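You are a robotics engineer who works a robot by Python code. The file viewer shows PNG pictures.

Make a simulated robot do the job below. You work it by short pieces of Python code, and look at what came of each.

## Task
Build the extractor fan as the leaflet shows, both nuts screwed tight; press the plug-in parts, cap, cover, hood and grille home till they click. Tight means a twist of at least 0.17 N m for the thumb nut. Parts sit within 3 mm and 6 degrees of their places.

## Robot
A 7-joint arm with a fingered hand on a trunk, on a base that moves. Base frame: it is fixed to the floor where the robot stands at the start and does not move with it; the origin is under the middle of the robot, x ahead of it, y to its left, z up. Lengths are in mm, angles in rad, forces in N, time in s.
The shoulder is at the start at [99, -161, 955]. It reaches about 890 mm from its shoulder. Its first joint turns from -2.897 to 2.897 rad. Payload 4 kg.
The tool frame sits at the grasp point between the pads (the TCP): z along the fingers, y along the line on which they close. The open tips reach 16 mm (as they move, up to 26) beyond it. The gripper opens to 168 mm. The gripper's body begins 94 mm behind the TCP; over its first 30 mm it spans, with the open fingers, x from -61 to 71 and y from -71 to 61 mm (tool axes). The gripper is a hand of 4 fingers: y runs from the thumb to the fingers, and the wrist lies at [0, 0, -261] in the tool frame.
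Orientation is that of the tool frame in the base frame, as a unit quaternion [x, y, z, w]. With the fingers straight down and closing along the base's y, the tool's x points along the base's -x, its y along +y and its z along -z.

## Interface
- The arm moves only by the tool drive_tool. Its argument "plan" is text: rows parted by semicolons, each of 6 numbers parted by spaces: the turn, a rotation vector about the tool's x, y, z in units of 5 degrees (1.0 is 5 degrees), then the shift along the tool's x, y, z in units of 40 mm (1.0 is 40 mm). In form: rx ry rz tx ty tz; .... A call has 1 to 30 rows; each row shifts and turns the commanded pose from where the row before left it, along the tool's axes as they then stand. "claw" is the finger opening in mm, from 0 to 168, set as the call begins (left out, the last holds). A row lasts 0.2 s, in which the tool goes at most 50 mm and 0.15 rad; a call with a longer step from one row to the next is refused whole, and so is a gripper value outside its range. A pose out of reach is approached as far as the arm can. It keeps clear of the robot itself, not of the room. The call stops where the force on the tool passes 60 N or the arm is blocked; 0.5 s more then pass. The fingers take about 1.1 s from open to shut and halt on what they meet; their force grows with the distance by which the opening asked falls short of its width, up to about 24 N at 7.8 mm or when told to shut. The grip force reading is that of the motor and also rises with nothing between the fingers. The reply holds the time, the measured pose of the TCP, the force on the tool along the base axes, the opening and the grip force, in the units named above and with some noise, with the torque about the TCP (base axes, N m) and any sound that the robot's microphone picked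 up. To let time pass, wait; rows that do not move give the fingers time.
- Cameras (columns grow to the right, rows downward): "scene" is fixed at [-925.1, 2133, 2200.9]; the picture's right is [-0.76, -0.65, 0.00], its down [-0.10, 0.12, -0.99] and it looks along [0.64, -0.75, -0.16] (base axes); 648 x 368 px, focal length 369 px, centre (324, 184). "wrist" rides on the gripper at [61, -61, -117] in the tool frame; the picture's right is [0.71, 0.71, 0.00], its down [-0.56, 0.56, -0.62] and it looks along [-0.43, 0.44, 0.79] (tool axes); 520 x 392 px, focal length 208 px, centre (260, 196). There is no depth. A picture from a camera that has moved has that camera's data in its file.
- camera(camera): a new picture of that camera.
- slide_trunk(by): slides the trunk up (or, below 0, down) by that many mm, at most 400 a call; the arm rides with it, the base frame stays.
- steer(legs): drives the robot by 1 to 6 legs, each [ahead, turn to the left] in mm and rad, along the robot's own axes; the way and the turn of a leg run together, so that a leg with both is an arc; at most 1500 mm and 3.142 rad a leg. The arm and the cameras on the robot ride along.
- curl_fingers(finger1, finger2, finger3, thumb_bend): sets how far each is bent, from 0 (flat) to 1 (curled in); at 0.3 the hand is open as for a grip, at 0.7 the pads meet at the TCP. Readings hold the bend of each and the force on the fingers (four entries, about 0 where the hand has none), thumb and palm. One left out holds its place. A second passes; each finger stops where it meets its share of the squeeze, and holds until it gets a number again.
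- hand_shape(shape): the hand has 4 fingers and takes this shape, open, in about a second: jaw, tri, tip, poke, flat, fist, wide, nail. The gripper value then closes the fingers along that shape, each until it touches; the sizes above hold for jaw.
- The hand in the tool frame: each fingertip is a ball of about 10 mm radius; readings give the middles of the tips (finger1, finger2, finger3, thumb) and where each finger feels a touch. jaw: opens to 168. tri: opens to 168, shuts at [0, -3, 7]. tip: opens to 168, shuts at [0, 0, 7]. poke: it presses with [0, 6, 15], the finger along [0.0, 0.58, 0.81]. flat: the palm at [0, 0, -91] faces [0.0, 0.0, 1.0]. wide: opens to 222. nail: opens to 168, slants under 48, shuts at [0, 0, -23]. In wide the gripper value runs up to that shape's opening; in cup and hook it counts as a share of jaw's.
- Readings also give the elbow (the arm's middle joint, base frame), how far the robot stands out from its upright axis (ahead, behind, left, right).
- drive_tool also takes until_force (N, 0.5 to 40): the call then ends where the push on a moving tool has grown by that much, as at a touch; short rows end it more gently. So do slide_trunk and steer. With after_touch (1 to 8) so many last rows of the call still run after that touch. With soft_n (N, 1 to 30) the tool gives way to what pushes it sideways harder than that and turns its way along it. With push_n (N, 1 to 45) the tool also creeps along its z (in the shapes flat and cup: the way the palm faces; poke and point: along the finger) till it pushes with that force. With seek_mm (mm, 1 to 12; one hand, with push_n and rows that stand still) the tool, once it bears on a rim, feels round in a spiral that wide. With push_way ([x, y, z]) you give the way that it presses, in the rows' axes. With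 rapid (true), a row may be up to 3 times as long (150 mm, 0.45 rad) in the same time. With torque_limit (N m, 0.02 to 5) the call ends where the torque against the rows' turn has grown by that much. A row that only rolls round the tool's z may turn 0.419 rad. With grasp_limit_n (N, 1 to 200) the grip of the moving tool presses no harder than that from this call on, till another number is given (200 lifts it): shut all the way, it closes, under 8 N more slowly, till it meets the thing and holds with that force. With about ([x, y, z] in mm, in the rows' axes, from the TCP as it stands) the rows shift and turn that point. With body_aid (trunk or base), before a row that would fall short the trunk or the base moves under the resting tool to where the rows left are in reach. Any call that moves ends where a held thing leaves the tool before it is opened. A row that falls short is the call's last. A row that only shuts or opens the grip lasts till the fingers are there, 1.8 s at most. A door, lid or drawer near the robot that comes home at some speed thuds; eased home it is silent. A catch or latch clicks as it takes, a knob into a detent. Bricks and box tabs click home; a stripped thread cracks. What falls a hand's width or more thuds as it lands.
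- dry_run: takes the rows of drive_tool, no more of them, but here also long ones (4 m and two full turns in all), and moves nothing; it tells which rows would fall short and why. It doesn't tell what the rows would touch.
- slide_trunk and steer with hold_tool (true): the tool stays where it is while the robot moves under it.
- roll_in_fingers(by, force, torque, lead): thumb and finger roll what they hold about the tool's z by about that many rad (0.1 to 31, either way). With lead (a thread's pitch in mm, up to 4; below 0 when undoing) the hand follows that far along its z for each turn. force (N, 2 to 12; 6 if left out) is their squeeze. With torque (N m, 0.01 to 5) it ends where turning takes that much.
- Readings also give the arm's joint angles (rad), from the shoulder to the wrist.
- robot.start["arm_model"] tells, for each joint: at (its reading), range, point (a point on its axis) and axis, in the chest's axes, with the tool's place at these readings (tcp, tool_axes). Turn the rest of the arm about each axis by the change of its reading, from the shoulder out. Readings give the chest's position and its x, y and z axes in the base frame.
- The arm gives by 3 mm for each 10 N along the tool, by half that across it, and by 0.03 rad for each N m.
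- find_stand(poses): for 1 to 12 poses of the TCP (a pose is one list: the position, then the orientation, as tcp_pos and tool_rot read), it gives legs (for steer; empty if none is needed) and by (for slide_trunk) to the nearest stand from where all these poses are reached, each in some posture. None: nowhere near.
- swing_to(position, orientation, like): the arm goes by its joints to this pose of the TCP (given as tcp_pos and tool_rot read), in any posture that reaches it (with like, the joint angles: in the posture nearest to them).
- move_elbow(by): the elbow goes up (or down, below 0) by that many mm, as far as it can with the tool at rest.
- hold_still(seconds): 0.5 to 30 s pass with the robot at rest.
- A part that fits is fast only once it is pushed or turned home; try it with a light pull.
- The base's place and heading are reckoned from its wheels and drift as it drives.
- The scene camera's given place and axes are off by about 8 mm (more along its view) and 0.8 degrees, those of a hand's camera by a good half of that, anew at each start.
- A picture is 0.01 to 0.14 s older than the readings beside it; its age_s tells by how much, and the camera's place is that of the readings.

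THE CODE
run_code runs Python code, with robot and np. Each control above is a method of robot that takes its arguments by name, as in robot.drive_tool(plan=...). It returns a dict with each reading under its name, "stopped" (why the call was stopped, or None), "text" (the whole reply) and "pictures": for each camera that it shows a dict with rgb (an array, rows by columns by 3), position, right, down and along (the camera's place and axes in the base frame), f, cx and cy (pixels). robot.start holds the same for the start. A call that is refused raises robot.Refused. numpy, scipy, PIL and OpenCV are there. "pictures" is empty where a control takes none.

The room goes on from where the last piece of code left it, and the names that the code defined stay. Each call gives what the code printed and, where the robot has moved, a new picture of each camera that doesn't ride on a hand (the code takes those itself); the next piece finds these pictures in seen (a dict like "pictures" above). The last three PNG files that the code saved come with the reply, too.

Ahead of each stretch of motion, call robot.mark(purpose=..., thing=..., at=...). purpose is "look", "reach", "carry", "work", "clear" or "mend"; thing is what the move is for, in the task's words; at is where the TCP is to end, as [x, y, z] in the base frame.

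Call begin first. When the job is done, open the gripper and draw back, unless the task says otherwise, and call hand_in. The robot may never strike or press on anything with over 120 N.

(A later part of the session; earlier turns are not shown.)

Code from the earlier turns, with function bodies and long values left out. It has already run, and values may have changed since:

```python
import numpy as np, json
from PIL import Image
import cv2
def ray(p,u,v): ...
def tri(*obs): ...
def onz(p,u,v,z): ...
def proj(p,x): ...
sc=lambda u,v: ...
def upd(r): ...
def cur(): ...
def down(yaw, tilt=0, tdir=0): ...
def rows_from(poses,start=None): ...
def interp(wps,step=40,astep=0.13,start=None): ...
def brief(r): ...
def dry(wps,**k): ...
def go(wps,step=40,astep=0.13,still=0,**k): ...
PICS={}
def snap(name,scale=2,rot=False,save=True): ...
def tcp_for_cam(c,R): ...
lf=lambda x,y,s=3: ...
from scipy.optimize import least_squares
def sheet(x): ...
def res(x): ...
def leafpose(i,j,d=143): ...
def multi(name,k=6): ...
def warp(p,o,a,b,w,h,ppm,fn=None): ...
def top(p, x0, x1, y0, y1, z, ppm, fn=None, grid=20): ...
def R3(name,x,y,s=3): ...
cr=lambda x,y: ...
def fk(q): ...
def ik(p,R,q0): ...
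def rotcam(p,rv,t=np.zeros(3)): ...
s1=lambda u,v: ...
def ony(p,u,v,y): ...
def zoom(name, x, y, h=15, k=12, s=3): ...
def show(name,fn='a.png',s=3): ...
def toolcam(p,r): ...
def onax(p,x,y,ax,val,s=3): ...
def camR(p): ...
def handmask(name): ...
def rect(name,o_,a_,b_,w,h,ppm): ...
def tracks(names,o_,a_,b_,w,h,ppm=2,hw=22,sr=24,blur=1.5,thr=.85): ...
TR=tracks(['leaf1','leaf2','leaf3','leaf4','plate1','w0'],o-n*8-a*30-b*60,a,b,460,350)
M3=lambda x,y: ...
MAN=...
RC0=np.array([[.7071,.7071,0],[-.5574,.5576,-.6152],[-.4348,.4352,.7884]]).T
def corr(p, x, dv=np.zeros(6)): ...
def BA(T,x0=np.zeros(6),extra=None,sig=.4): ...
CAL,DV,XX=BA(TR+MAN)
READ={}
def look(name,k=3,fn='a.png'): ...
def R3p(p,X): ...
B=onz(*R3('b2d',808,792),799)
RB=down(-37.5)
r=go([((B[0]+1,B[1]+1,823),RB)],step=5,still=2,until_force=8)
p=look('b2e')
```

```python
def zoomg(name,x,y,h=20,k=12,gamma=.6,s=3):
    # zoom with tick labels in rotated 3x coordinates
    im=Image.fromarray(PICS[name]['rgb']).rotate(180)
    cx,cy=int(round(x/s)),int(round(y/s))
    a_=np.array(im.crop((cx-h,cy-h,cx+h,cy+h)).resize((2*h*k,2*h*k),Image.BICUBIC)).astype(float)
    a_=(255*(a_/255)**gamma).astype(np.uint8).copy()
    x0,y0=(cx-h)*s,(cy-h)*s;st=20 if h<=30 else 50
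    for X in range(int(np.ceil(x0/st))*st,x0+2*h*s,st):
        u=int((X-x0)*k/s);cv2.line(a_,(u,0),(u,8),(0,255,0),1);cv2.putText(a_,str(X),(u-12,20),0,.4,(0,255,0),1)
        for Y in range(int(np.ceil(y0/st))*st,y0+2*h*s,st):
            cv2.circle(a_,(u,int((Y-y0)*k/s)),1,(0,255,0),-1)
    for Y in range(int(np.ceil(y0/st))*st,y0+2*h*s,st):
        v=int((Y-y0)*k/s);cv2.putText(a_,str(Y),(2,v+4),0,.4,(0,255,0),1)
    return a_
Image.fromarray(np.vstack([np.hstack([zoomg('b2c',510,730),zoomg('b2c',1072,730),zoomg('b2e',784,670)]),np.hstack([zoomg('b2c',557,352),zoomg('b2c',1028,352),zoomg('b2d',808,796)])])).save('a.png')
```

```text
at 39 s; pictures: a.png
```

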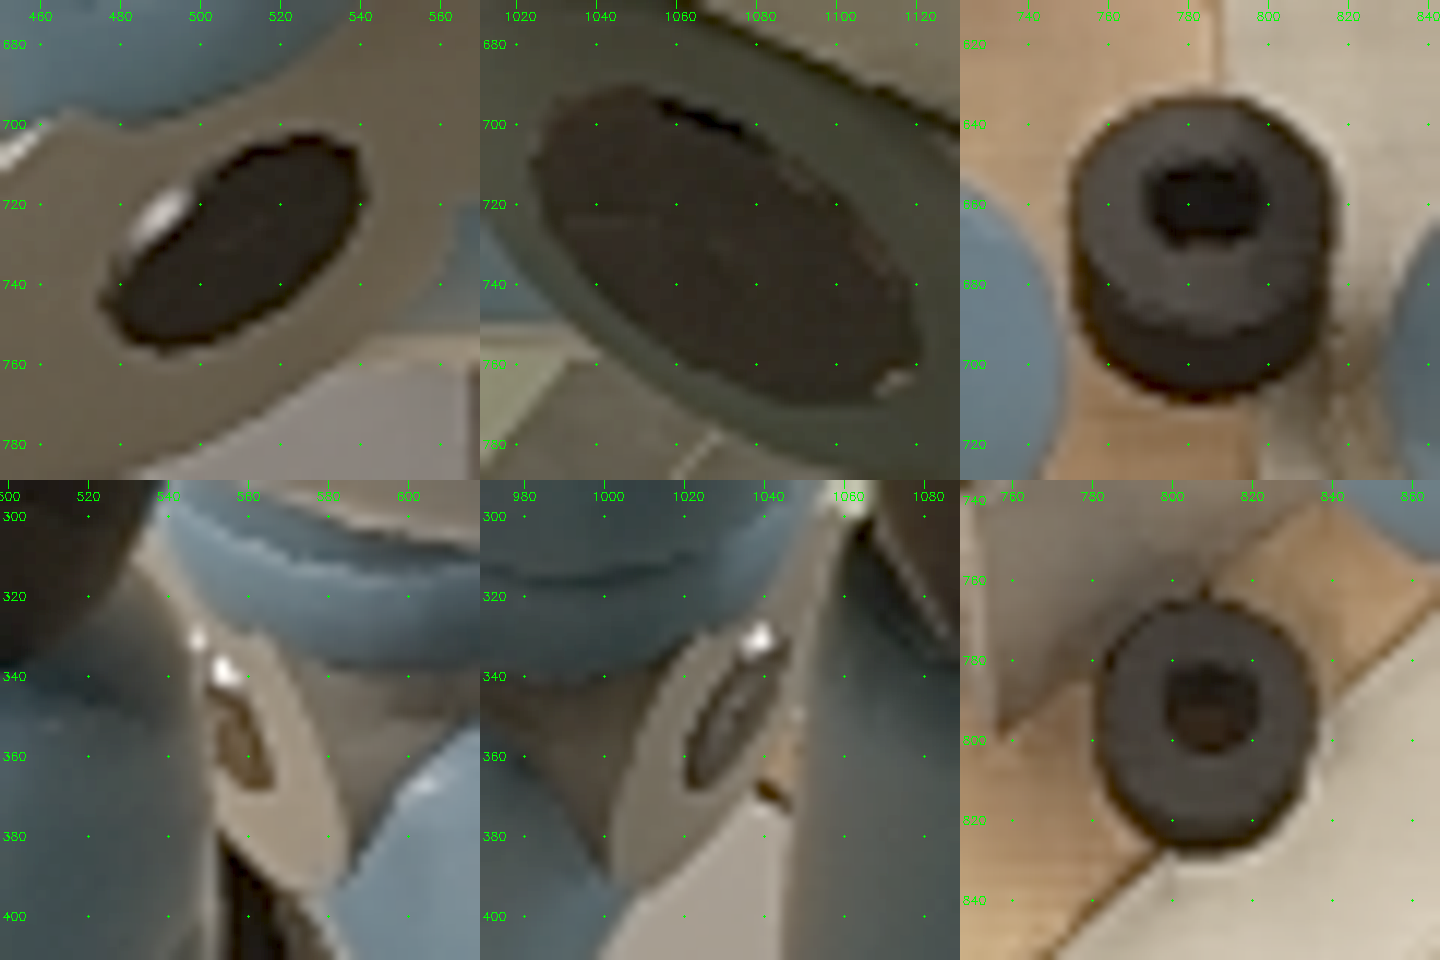

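```python
MAN+=[{'b2e':M3(784,659.5),'b2d':M3(809.5,791.5),'b2c':M3(821,770)},{'b2e':M3(244,605),'b2a':M3(565,535),'parts2':M3(571,917)},{'b2e':M3(65,447),'b2a':M3(524,428),'parts2':M3(530,888)},{'b2e':M3(149,807),'b2a':M3(468,630),'parts2':M3(530,1080)},
 {'b2a':M3(415,907),'b2c':M3(366,787),'b2d':M3(401,807)}]
MAN=[m for i,m in enumerate(MAN) if i not in (9,10)]
T0={'position':np.array([61,-61,-117.]),'right':RC0[:,0],'down':RC0[:,1],'along':RC0[:,2],'f':208,'cx':260,'cy':196}
# nominal mount from all readings
ts=[toolcam(PICS[k],READ[k]) for k in READ];print([t['position'].round(1) for t in ts])
def handres(x):
    c=corr(T0,x);obs=[M3(508.5,729.5),M3(556.5,350),M3(1032,349),M3(1073,730)]
    def f(y):
        r_,w,z,w2=y;return np.concatenate([proj(c,P)-ob for P,ob in zip(([r_,-w,z],[w,r_,z],[-r_,-w,z],[w2,-r_,z]),obs)])
    y=np.array([58,11,-45,12.])
    for _ in range(4):
        f0=f(y);J=np.array([(f(y+e*.01)-f0)/.01 for e in np.eye(4)]).T;y=y-np.linalg.lstsq(J,f0,rcond=None)[0]
    handres.y=y;return f(y)/.4
print(handres(np.zeros(6)).round(1),handres.y,handres(CAL).round(1),handres.y)
CAL,DV,XX=BA(TR+MAN,CAL,lambda x,X:handres(x))
print(handres(CAL).round(1),handres.y)
for k,v in DV.items():print(k,v.round(4))
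print(XX[-len(MAN):].round(1))
```

```text
[array([  61.6,  -60.3, -117.2]), array([  62.1,  -59.8, -117.7]), array([  61.8,  -61.5, -116.8]), array([  60.9,  -62.9, -118. ])]
[ 7.7 -1.6 13.5 -1.9 10.1 -2.8  5.7  4.4] [ 61.9108388   10.91157249 -42.49475525   9.58104402] [-2.4  1.9  3.1  1.4  3.1 -1.4 -2.4 -1.8] [ 58.61147185   9.71182683 -44.22215648  10.0658742 ]
mount [ 0.0077  0.005  -0.0048  1.0201  2.3472  3.1923] sd [0.0033 0.0029 0.0022 0.3284 1.1605 1.2518] rms px 0.22
[-0.6  1.1  4.   0.7  3.5 -1.3 -0.9 -0.7] [ 59.57655741   9.97455284 -43.65018781   9.82854589]
b2a [-1.000e-04  7.000e-04  3.000e-04  3.481e-01 -1.229e-01 -5.075e-01]
b2c [ 1.200e-03  1.000e-04  8.000e-04  1.055e-01 -4.143e-01 -1.007e-01]
b2d [-0.001  -0.0006 -0.0003 -0.1724  0.2542  0.1606]
b2e [-8.000e-04  3.000e-04 -7.000e-04  3.209e-01  1.462e-01  2.426e-01]
leaf1 [ 0.0038  0.0049 -0.0039  0.6083 -1.1084  0.9125]
leaf2 [2.0000e-04 1.2000e-03 8.0000e-04 1.2005e+00 1.0840e-01 2.8970e-01]
leaf3 [-4.000e-04 -3.000e-03  1.200e-03 -6.711e-01  1.609e-01 -9.073e-01]
leaf4 [-5.000e-04 -1.000e-03  2.000e-04 -3.172e-01  1.622e-01 -7.800e-03]
parts1 [ 0.0003  0.0005  0.0006  0.0277 -0.1238  0.0509]
parts2 [ 0.0004 -0.0004 -0.0007 -0.3156  0.0645  0.0768]
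plate1 [-0.0005 -0.0006 -0.0002 -0.1211  0.0777 -0.1882]
w0 [-0.0006 -0.004  -0.0003 -0.1714  0.1304 -0.0707]
[[ 483.1 -382.9  795. ]
 [ 454.3 -261.9  793.8]
 [ 490.6 -423.8  795.2]
 [ 436.4 -301.4  796.4]
 [ 637.2 -543.8  799.2]
 [ 651.5 -508.8  839.8]
 [ 647.7 -452.5  837.2]
 [ 818.8 -495.   833.1]
 [ 811.7 -440.4  837.7]
 [ 582.4   30.4  785.2]
 [ 638.1 -561.6  803.3]
 [ 643.1 -398.8  788.2]
 [ 643.1 -399.6  847.9]
 [ 585.9 -412.8  785.5]
 [ 531.5 -511.1  815.9]]
at 39 s; pictures: none, as the robot has not moved
```

```python
def C3(name,x,y,s=3): return (corr(PICS[name],CAL,DV.get(name,np.zeros(6))),520-x/s,392-y/s)
B=onz(*C3('b2e',784,659.5),799.5);print(B,onz(*C3('b2d',809.5,791.5),799.5))
robot.mark(purpose='reach',thing='rubber bush',at=[B[0],B[1],806])
r=go([((B[0],B[1],812),RB,6),((B[0],B[1],802),RB,1.5)],until_force=3)
print(r['fingertips'])
p=look('b2f',1)
```

```text
[ 640.3 -561.4  799.5] [ 638.8 -560.6  799.5]
{'stopped': "stopped in row 8: the force on the tool changed by as much as was asked; the commanded pose now lies on the row's line, as far along as the tool got", 'time_s': 40.8, 'tcp_pos': [640.2, -562.2, 806.9], 'tool_rot': [0.321, 0.947, 0.002, -0.002], 'wrist_force': [0.5, 0.3, 1.2], 'wrist_torque': [-0.01, -0.05, -0.01], 'opening': 33.3, 'grip_force': 0.0, 'finger forces': [0.1, 0.3, 0.0, 0.0, 0.1, 0.1]}
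[[26.3, 0.6, 6.9], [0.0, 26.6, 6.4], [-26.0, 0.6, 6.8], [-0.8, -27.0, 7.2]]
at 41 s; pictures: scene, a.png
```

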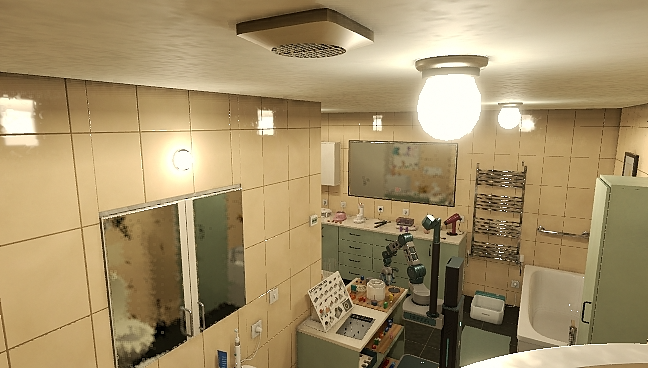

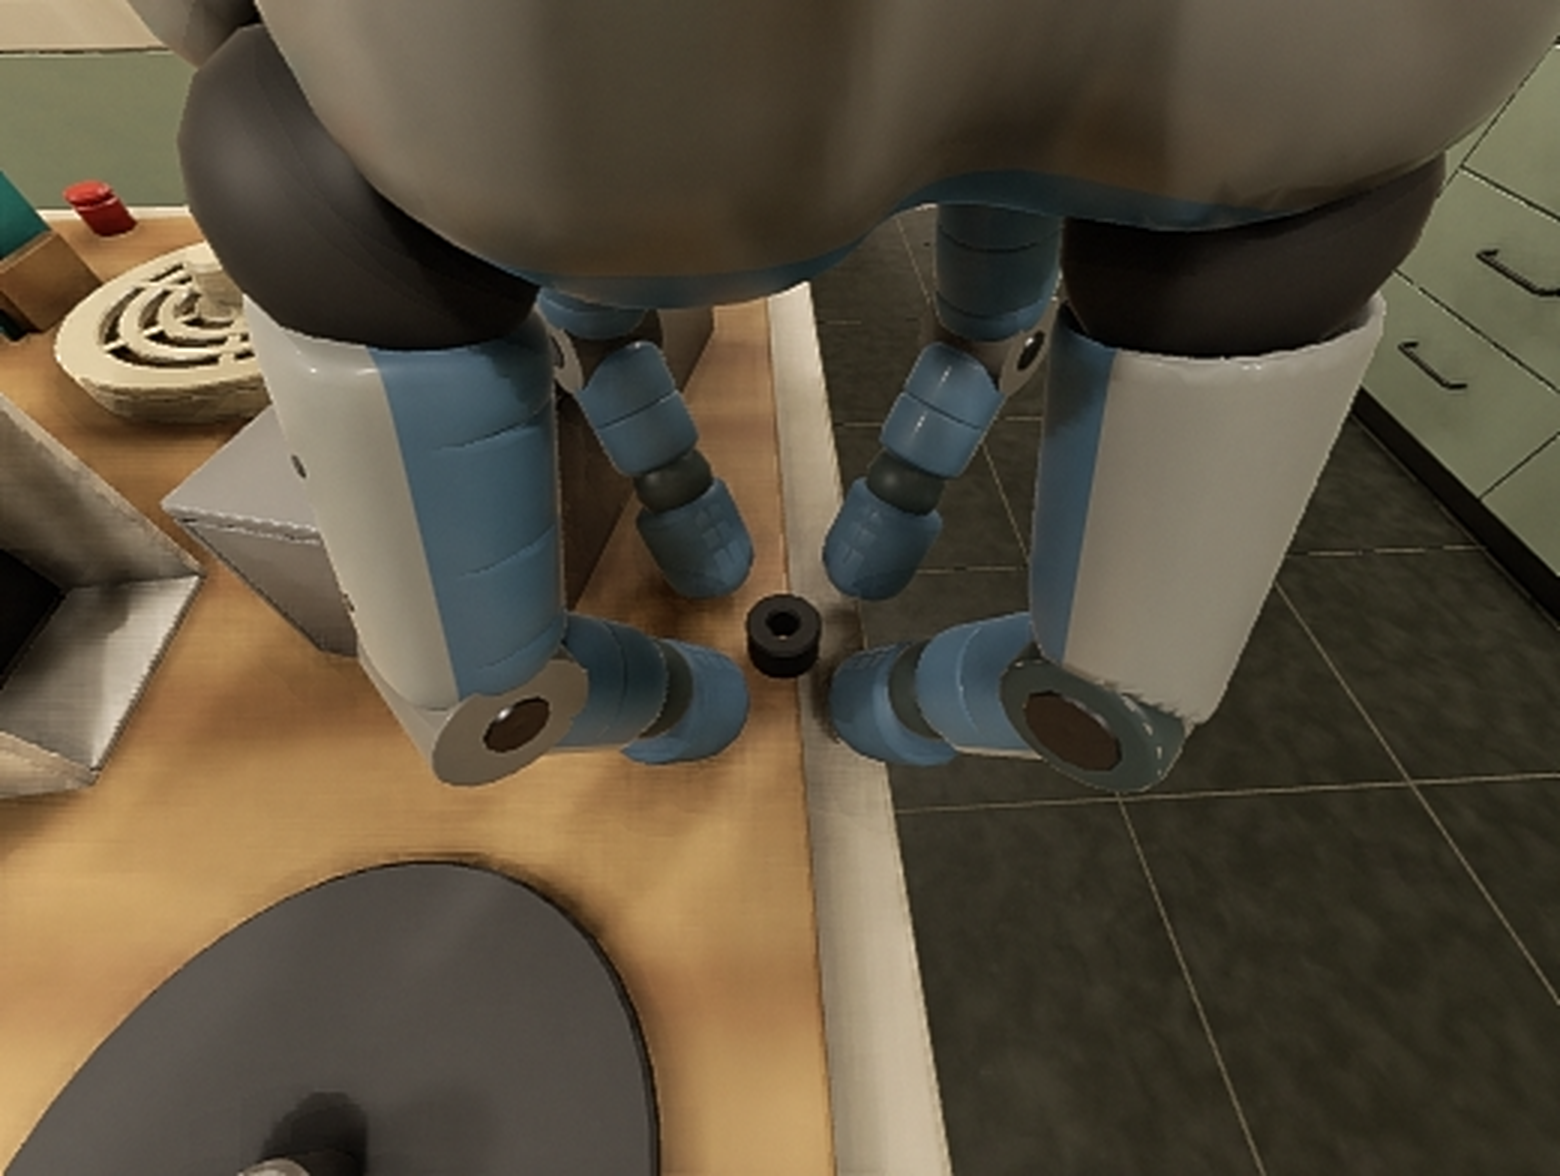

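```python
Z='0 0 0 0 0 0'
def still(n_=1,**k):
    r=upd(robot.drive_tool(plan=';'.join([Z]*n_),**k));brief(r);return r
r=still(3,claw=0,grasp_limit_n=10);print(r['fingertips'])
p=look('b2g',1,'a.png')
robot.mark(purpose='carry',thing='rubber bush',at=[640,-562,835])
c,_=cur()
r=go([(c+[0,-2,16],RB,8),(c+[0,-3,30],RB,14)],still=1);print(r['fingertips'])
p=look('b2h',2,'b.png')
```

```text
{'stopped': None, 'time_s': 42.5, 'tcp_pos': [640.2, -562.3, 806.8], 'tool_rot': [0.321, 0.947, 0.002, -0.001], 'wrist_force': [-0.3, 0.4, 0.8], 'wrist_torque': [0.03, 0.0, 0.01], 'opening': 14.3, 'grip_force': 9.9, 'finger forces': [9.3, 9.7, 9.9, 0.1, 9.2, 0.0]}
  >> mean force: [-0.15, 0.09, 0.79] | touch: [[9.2, 0.2, 6.3], [0.6, 9.3, 6.9], [-9.8, 1.1, 6.8], [-0.7, -8.2, 6.6]]
[[14.6, 0.0, 6.8], [0.1, 16.8, 5.8], [-15.7, -0.2, 6.1], [0.1, -14.4, 5.8]]
{'stopped': None, 'time_s': 44.0, 'tcp_pos': [640.1, -564.2, 835.8], 'tool_rot': [0.322, 0.947, -0.004, -0.003], 'wrist_force': [-0.2, -0.1, 0.2], 'wrist_torque': [-0.02, -0.01, 0.02], 'opening': 14.3, 'grip_force': 10.2, 'finger forces': [9.4, 9.8, 9.8, 0.1, 9.3, 0.0]}
  >> touch: [[7.4, -0.4, 6.6], [-0.2, 8.9, 7.0], [-10.3, 1.0, 6.7], [-1.3, -8.3, 5.8]]
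[[14.6, 0.0, 6.8], [0.1, 16.8, 5.8], [-15.7, -0.2, 6.1], [0.1, -14.4, 5.8]]
at 44 s; pictures: scene, a.png, b.png
```

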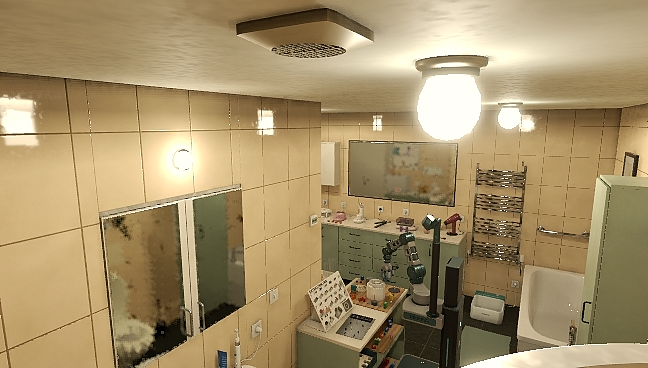

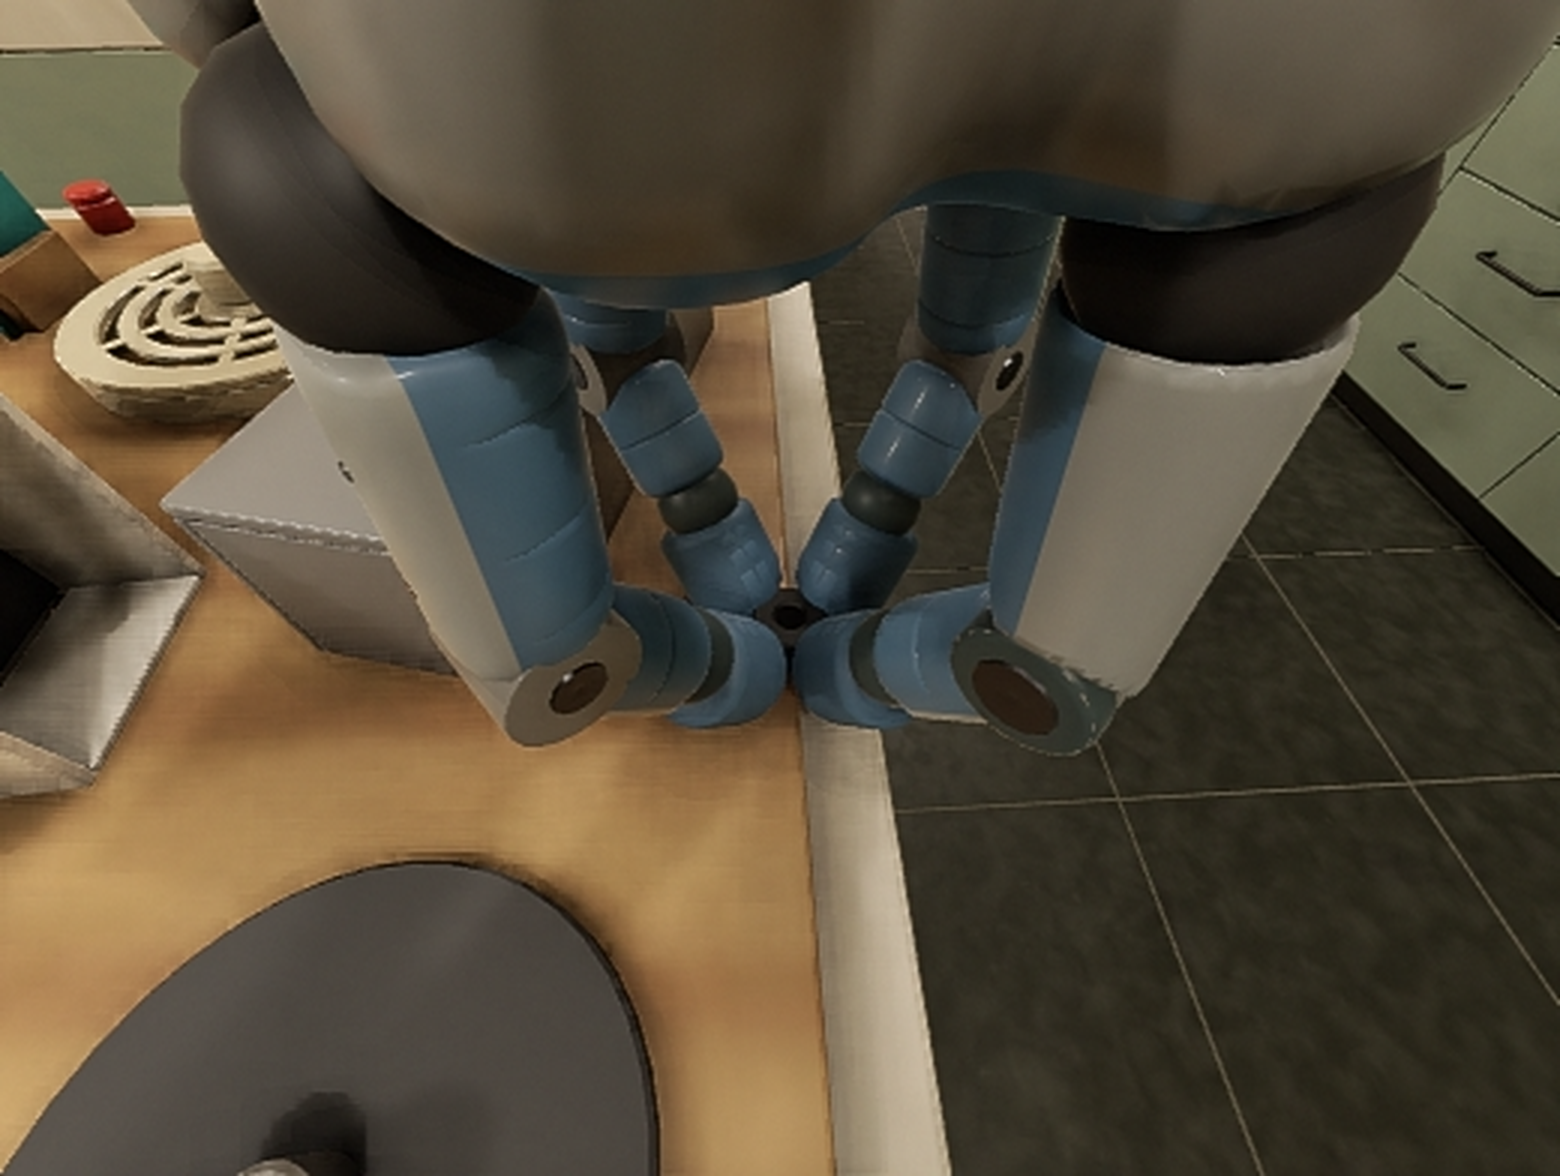

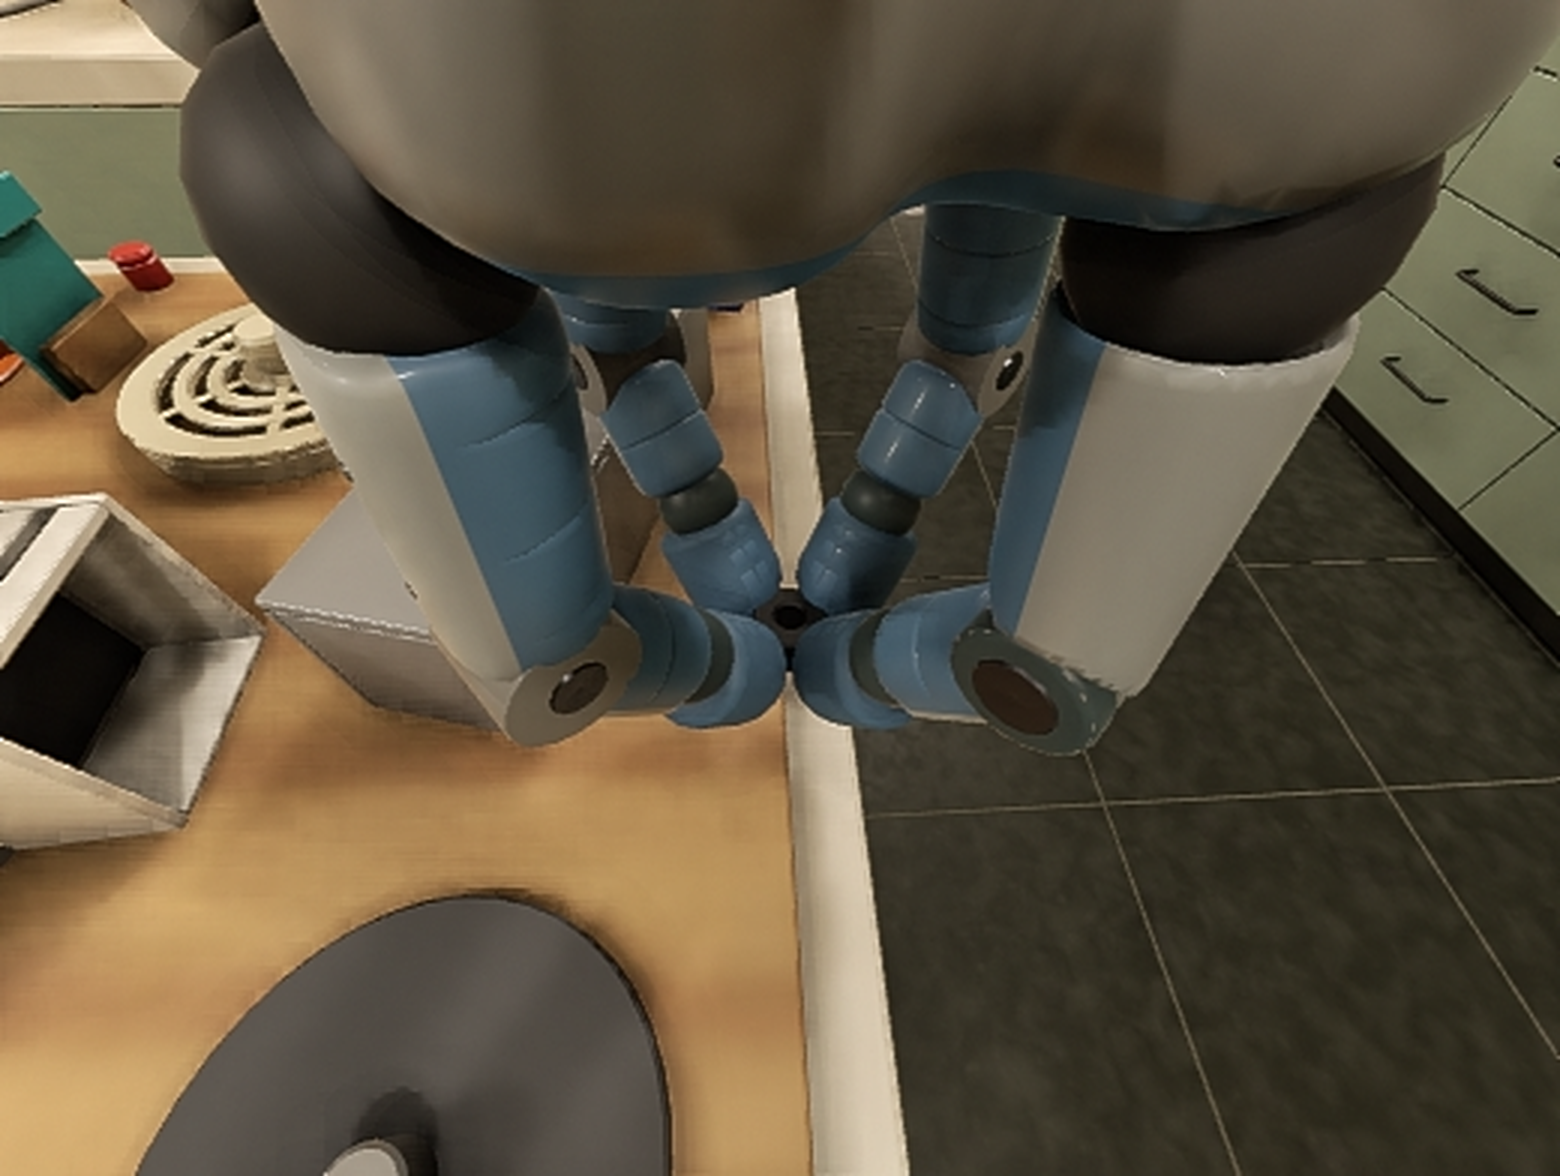

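```python
TCC=corr(T0,CAL)
print('bush in tool',onax(TCC,790,616,2,6.5))
def circ(P):
    P=np.array(P)[:,:2];f=least_squares(lambda x:np.linalg.norm(P-x[:2],axis=1)-x[2],[*P.mean(0),30]);return f.x.round(1),np.abs(f.fun).max().round(1)
print('bottom',circ([onz(*C3('parts1',*uv),789) for uv in ((803,775),(820,835),(870,898),(930,928),(990,930))]))
for z in (905,915,925,935):
    print(z,'rim',circ([onz(*C3('parts1',*uv),z) for uv in ((855,640),(885,565),(1000,524),(1120,562),(1188,670),(1150,765),(1050,792),(920,748))]))
for z in (885,895,905):
    print(z,'shoulder',circ([onz(*C3('parts1',*uv),z) for uv in ((808,680),(840,765),(920,837),(1040,871),(1150,845),(1208,750),(835,585))]))
print('studs old frame',onz(*C3('plate1',398,853),793),onz(*C3('plate1',710,825),793))
print('bush1 old',XX[-len(MAN)],'new',onz(*C3('b2d',243,586),799.5),'nut2',onz(*C3('b2d',265,652),801),'nut1',onz(*C3('b2d',157,438),801))
```

```text
bush in tool [-2.7  1.8  6.5]
bottom (array([ 581.9, -310.4,   72.3]), np.float64(0.6))
905 rim (array([ 592. , -314.9,   60.6]), np.float64(2.5))
915 rim (array([ 584.8, -311.5,   57.6]), np.float64(2.4))
925 rim (array([ 577.6, -308.1,   54.5]), np.float64(2.2))
935 rim (array([ 570.5, -304.7,   51.5]), np.float64(2.1))
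885 shoulder (array([ 589.7, -313.2,   77.3]), np.float64(0.8))
895 shoulder (array([ 583.3, -310.2,   73.8]), np.float64(0.7))
905 shoulder (array([ 576.9, -307.2,   70.3]), np.float64(0.7))
studs old frame [432.5 231.4 793. ] [458.6 128.1 793. ]
bush1 old [ 483.07372287 -382.92377941  795.04279331] new [ 486.7 -379.1  799.5] nut2 [ 493.1 -419.1  801. ] nut1 [ 455.6 -259.3  801. ]
at 44 s; pictures: none, as the robot has not moved
```

```python
robot.mark(purpose='carry',thing='rubber bush',at=[460,130,812])
r=go([((632,-548,890),RB,30),((600,-490,945),RB),((540,-380,960),RB),((490,-200,950),RB),((470,-20,915),RB),((468,30,905),RB,25)],step=45,still=2)
p=look('s1a',3,'a.png');print(r['joint angles'],r['chest position'])
```

```text
{'stopped': None, 'time_s': 48.6, 'tcp_pos': [467.4, 28.4, 905.7], 'tool_rot': [0.322, 0.947, 0.001, 0.002], 'wrist_force': [0.3, -0.3, 0.4], 'wrist_torque': [-0.01, -0.01, -0.01], 'opening': 12.9, 'grip_force': 9.9, 'finger forces': [8.7, 9.3, 9.6, 0.0, 7.8, 0.1]}
  >> mean force: [0.7, -0.05, -0.12] | touch: [[7.9, -0.3, 6.4], [0.6, 8.3, 6.7], [-10.2, 1.2, 6.0], [-0.8, -8.1, 5.7]]
[-0.271, -0.716, 0.087, 2.061, 0.007, 0.991, 0.255] [138.3, -350.6, 1035.2]
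at 49 s; pictures: scene, a.png
```

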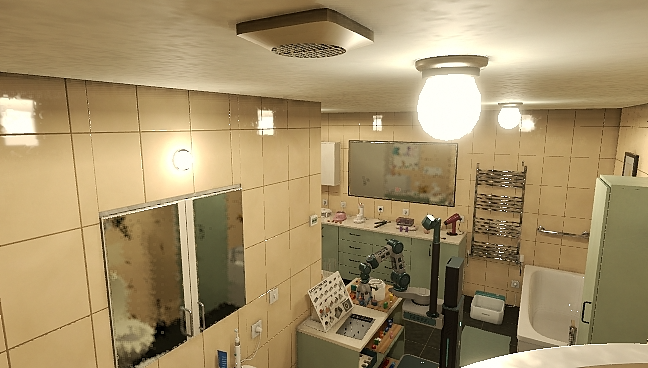

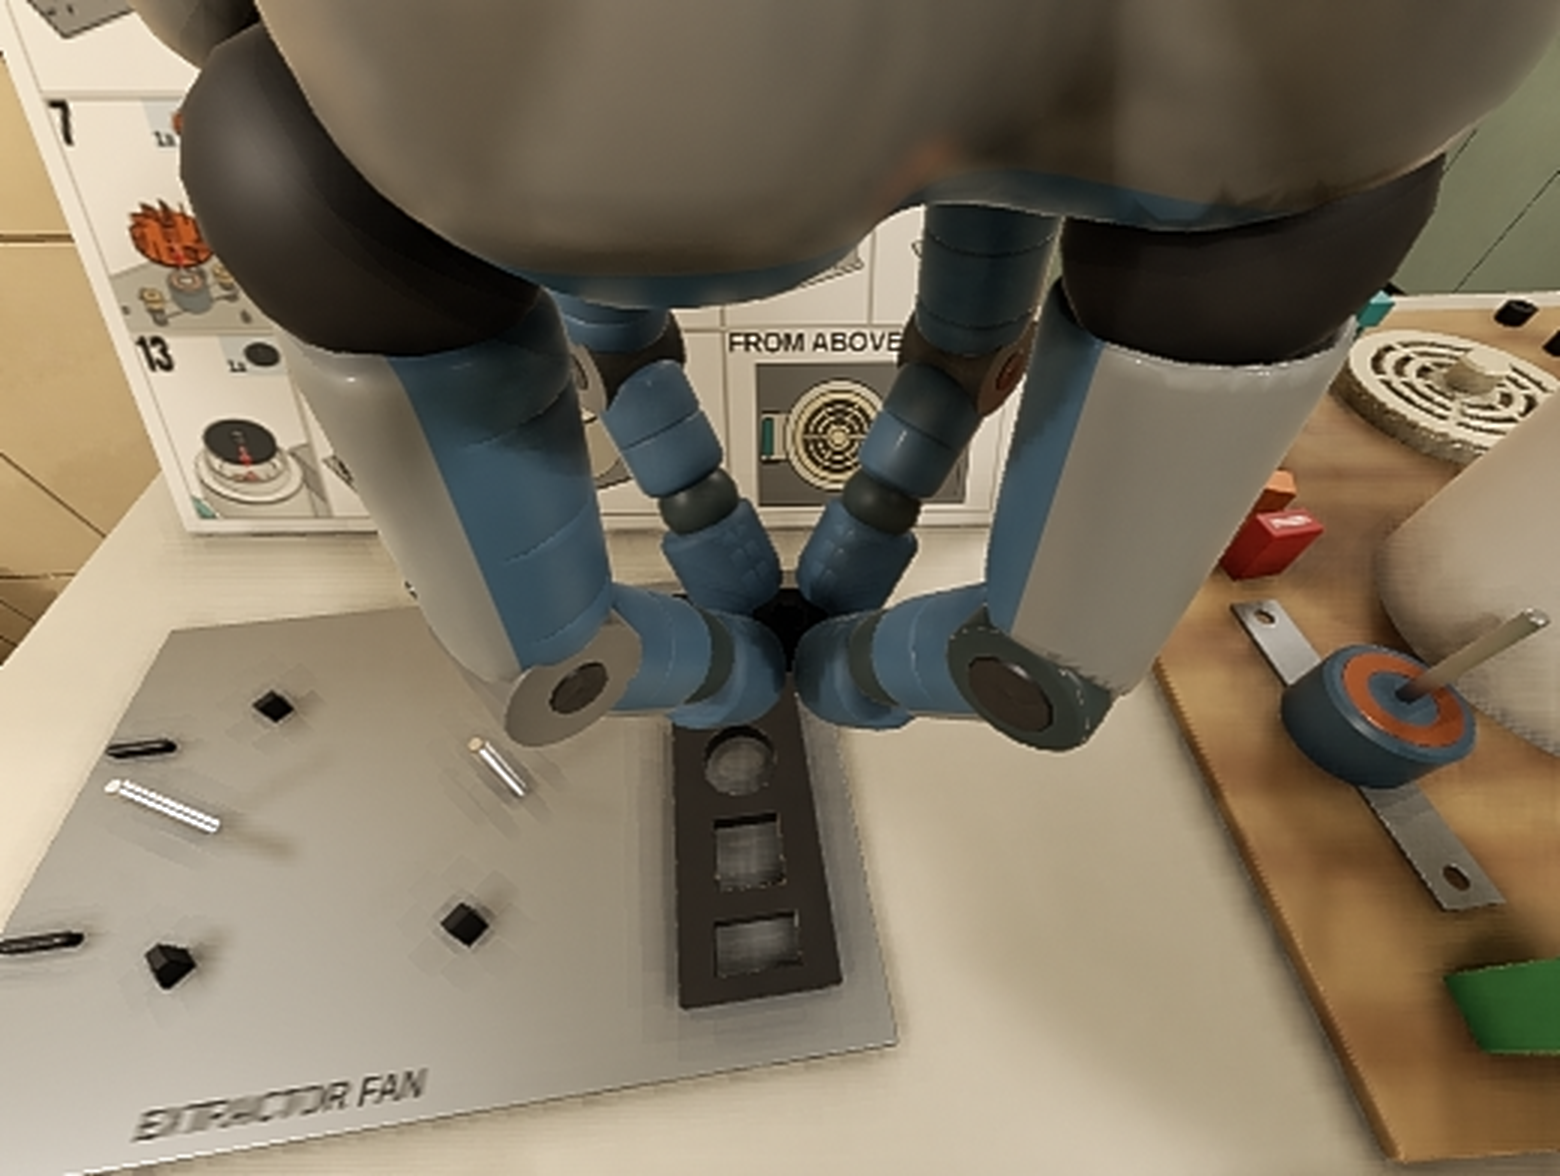

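```python
print(onz(*C3('s1a',517,790),791),onz(*C3('s1a',212,826),791),onz(*C3('s1a',476,744),831),onz(*C3('s1a',113,787),831))
r=go([((460,110,892),RB),((459,130,882),RB,12)],step=35,still=2)
p=look('s1b',3,'a.png');print(r['joint angles'],r['chest position'])
```

```text
[454.7 126.8 791. ] [427.  231.2 791. ] [455.3 127.1 831. ] [426.5 233.1 831. ]
{'stopped': None, 'time_s': 50.0, 'tcp_pos': [458.4, 131.5, 881.4], 'tool_rot': [0.322, 0.947, 0.001, 0.003], 'wrist_force': [0.7, 0.3, -0.3], 'wrist_torque': [0.02, -0.04, 0.03], 'opening': 12.9, 'grip_force': 10.5, 'finger forces': [8.7, 9.3, 9.6, 0.0, 7.9, 0.1]}
  >> mean force: [0.55, 0.46, -0.3] | touch: [[8.4, -0.7, 7.4], [0.3, 8.6, 6.3], [-9.7, 1.5, 6.8], [-1.4, -7.6, 5.9]]
[-0.433, -0.618, 0.386, 1.745, 0.007, 1.009, 0.321] [138.3, -350.6, 1035.2]
at 50 s; pictures: scene, a.png
```

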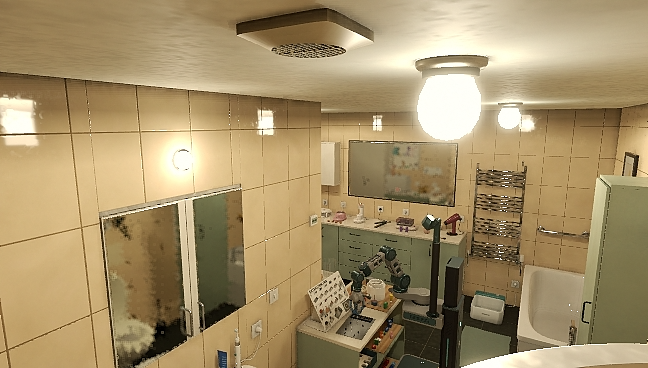

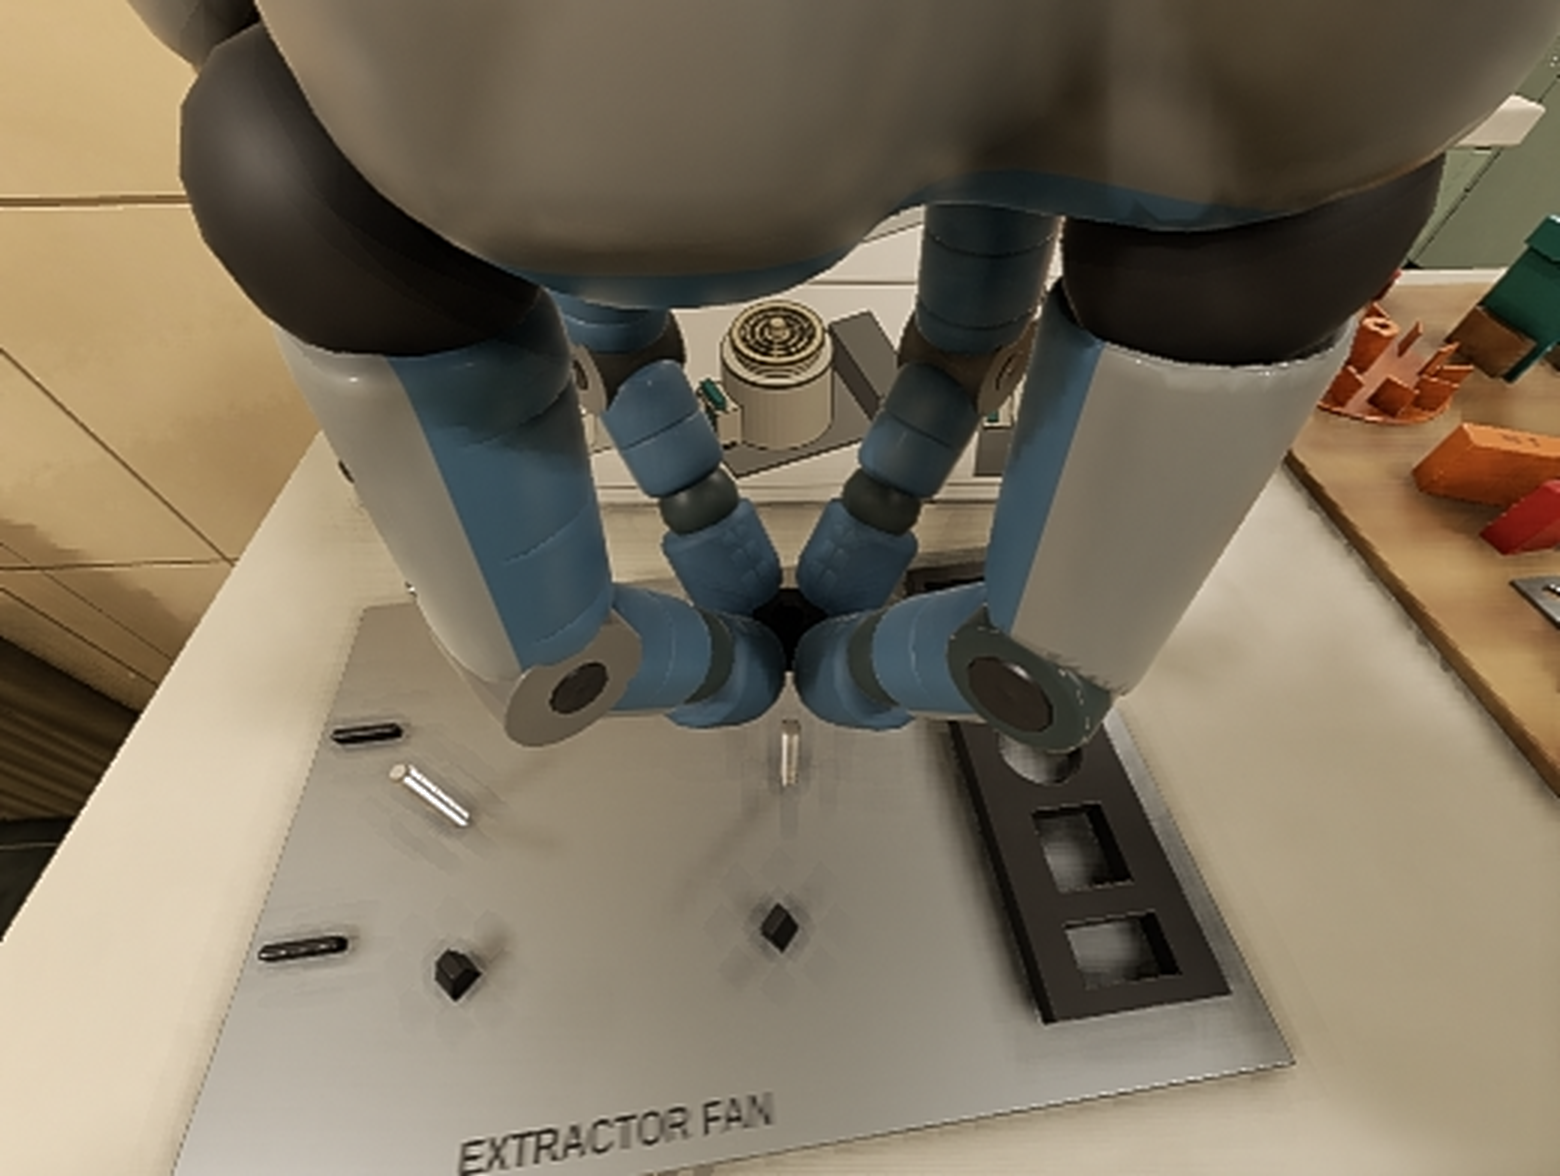

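```python
def zs(items,fn='a.png',cols=4,h=15,k=12,gamma=1):
    ims=[zoomg(*it,h=h,k=k,gamma=gamma) for it in items]
    while len(ims)%cols: ims.append(ims[0]*0)
    Image.fromarray(np.vstack([np.hstack(ims[i:i+cols]) for i in range(0,len(ims),cols)])).save(fn)
zs([('s1a',496,766),('s1a',125,795),('s1a',200,820),('s1a',895,1042),('s1b',790,752),('s1b',410,780),('s1b',455,815),('s1b',1293,1062),('s1a',683,1005),('s1a',842,985),('s1b',1045,1020),('s1b',1227,992)])
```

```text
at 50 s; pictures: a.png
```

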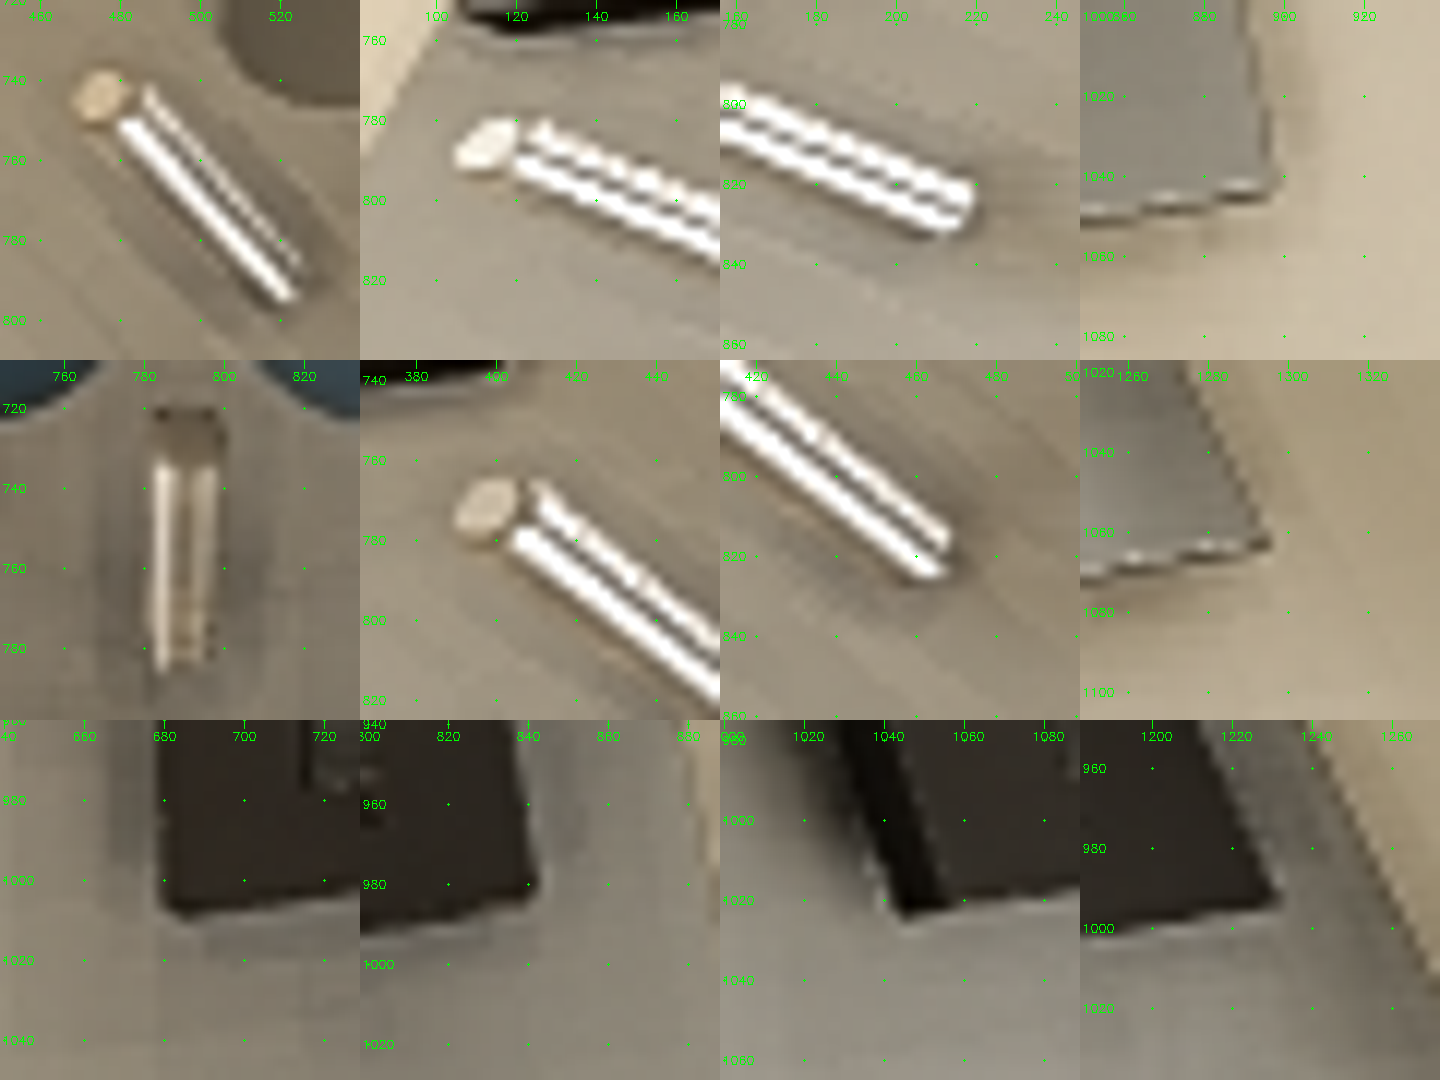

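```python
MAN+=[{'s1a':M3(475,744.5),'s1b':M3(791,725)},{'s1a':M3(112.5,786),'s1b':M3(397,772)},{'s1a':M3(519,789),'s1b':M3(789.5,778)},{'s1a':M3(211,824),'s1b':M3(461,817)},{'s1a':M3(897,1044.5),'s1b':M3(1296.5,1063)},{'s1a':M3(843,983.5),'s1b':M3(1232,994)},{'s1a':M3(680,1009),'s1b':M3(1057,1021)}]
MAN[10]['b2f']=M3(783,624)
nT=len(TR)
def extra(x,X):
    M=X[nT:]
    c=corr(T0,x)
    return np.r_[handres(x),(proj(c,[-.6,.7,6.3])-M3(790,616))/.7,(M[15,:2]-M[17,:2])/.7,(M[16,:2]-M[18,:2])/.7,(M[15,2]-M[16,2])/.5,(M[5,2]-840)/1,(M[11,2]-789)/1,(M[0,2]-800)/1.5,(M[4,2]-800)/1.5]
CAL,DV,XX=BA(TR+MAN,CAL,extra)
print(extra(CAL,XX).round(1))
for k in ('s1a','s1b'):print(k,DV[k].round(4))
print(XX[nT:].round(1))
TCC=corr(T0,CAL);print(onax(TCC,790,616,2,6.3))
for z in (830,832,834):print(z,onax(TCC,791,725,2,881.4-z))
```

```text
mount [ 0.0092  0.0053 -0.0055  1.0222  1.466   2.1704] sd [0.0032 0.0025 0.0021 0.3193 0.7706 0.9831] rms px 0.22
[-0.8  1.1  3.7  0.9  3.3 -1.4 -1.  -0.7  1.3 -1.1 -0.4  0.1 -1.2  0.4
  0.   0.1 -0.2 -1.3 -0.1]
s1a [ 0.0002  0.0003 -0.0011 -0.0207 -0.0276  0.1002]
s1b [ 1.000e-04 -3.000e-04  1.200e-03  2.080e-02  2.750e-02 -1.002e-01]
[[ 480.9 -382.4  798.1]
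 [ 452.4 -262.4  795.3]
 [ 488.6 -423.5  797.1]
 [ 434.5 -301.8  797.9]
 [ 635.7 -544.7  799.9]
 [ 650.  -509.7  840.1]
 [ 646.1 -453.4  837.5]
 [ 817.2 -495.7  833.2]
 [ 810.  -441.1  837.8]
 [ 580.7   30.2  785.1]
 [ 637.8 -562.1  801.7]
 [ 641.4 -400.   788.8]
 [ 641.5 -400.6  848.2]
 [ 584.4 -414.   786.2]
 [ 529.2 -509.9  812.1]
 [ 454.5  128.7  828.2]
 [ 425.4  236.3  828.2]
 [ 454.8  128.6  785.4]
 [ 426.2  236.   786.1]
 [ 395.   -17.3  786.1]
 [ 407.6    1.   795.8]
 [ 394.6   49.3  796.2]]
[-1.5  0.7  6.3]
830 [ 2.8 -4.8 51.4]
832 [ 3.5 -5.5 49.4]
834 [ 4.2 -6.1 47.4]
at 50 s; pictures: none, as the robot has not moved
```

```python
r=go([((452.7,128.8,866),RB)],step=6,still=2)
p=look('s1c',3,None)
zs([('s1c',790,735),('s1c',790,630),('s1c',385,745)],cols=3,h=20)
print(R3p(corr(p,CAL),XX[nT+15]),R3p(corr(p,CAL),XX[nT+17]))
```

```text
{'stopped': None, 'time_s': 51.1, 'tcp_pos': [454.1, 128.3, 867.0], 'tool_rot': [0.322, 0.947, 0.0, -0.004], 'wrist_force': [-0.3, -0.1, 0.3], 'wrist_torque': [0.0, -0.01, 0.02], 'opening': 12.9, 'grip_force': 9.6, 'finger forces': [8.7, 9.3, 9.5, 0.0, 8.0, 0.0]}
  >> mean force: [-0.2, 0.72, -0.4] | touch: [[8.0, -0.7, 6.8], [-0.6, 9.7, 5.6], [-10.1, 1.1, 5.7], [-1.1, -8.4, 6.6]]
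[783. 683.] [783. 743.]
at 51 s; pictures: scene, a.png
```

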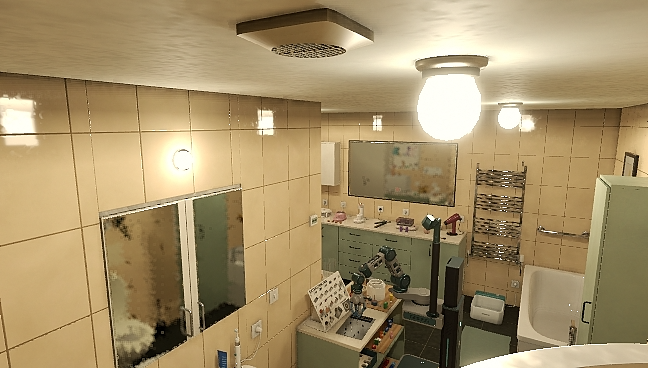

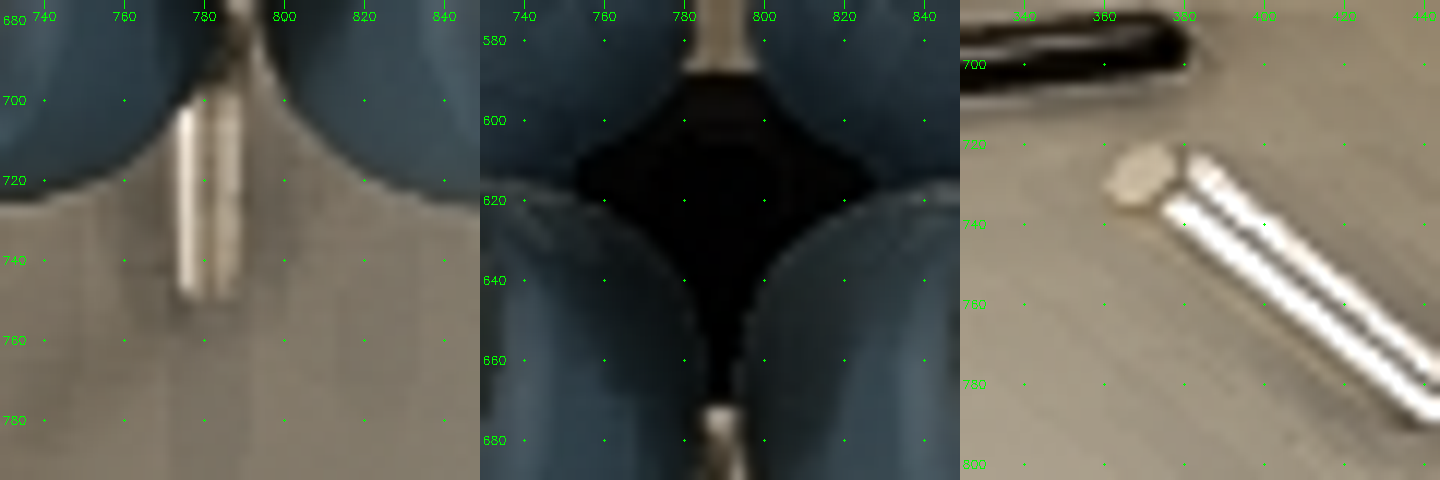

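```python
MAN[15]['s1c']=M3(782,689);MAN[16]['s1c']=M3(369,727.5);MAN[17]['s1c']=M3(781,743)
CAL,DV,XX=BA(TR+MAN,CAL,extra)
print(XX[nT+15:].round(1));
for k in ('s1a','s1b','s1c'):print(k,DV[k].round(4))
TCC=corr(T0,CAL);hb=onax(TCC,790,616,2,6.3);print(hb)
c,R=cur()
for z in (828,830,832):
    t=onax(TCC,782,689,2,c[2]-z);print(z,t,(R.apply(t)-RB.apply(hb))[:2].round(1))
```

```text
mount [ 0.0093  0.005  -0.0057  1.0499  1.4841  2.1848] sd [0.0032 0.0025 0.0021 0.3182 0.7698 0.9816] rms px 0.23
[[454.6 128.9 827.5]
 [425.8 237.1 827.5]
 [455.  129.  784.6]
 [426.5 236.8 785.1]
 [395.  -17.4 785.4]
 [407.6   0.9 795.2]
 [394.5  49.3 795.6]]
s1a [ 0.0003  0.     -0.0004 -0.0338 -0.0624  0.113 ]
s1b [ 1.000e-04 -0.000e+00  2.300e-03  1.258e-01  1.010e-02 -7.050e-02]
s1c [-0.0001 -0.0002 -0.0014 -0.0895  0.0518 -0.0414]
[-1.6  0.7  6.3]
828 [ 1.2  0.6 39. ] [-2.6  1.7]
830 [ 1.9 -0.2 37. ] [-3.6  1.5]
832 [ 2.7 -1.  35. ] [-4.7  1.4]
at 51 s; pictures: none, as the robot has not moved
```

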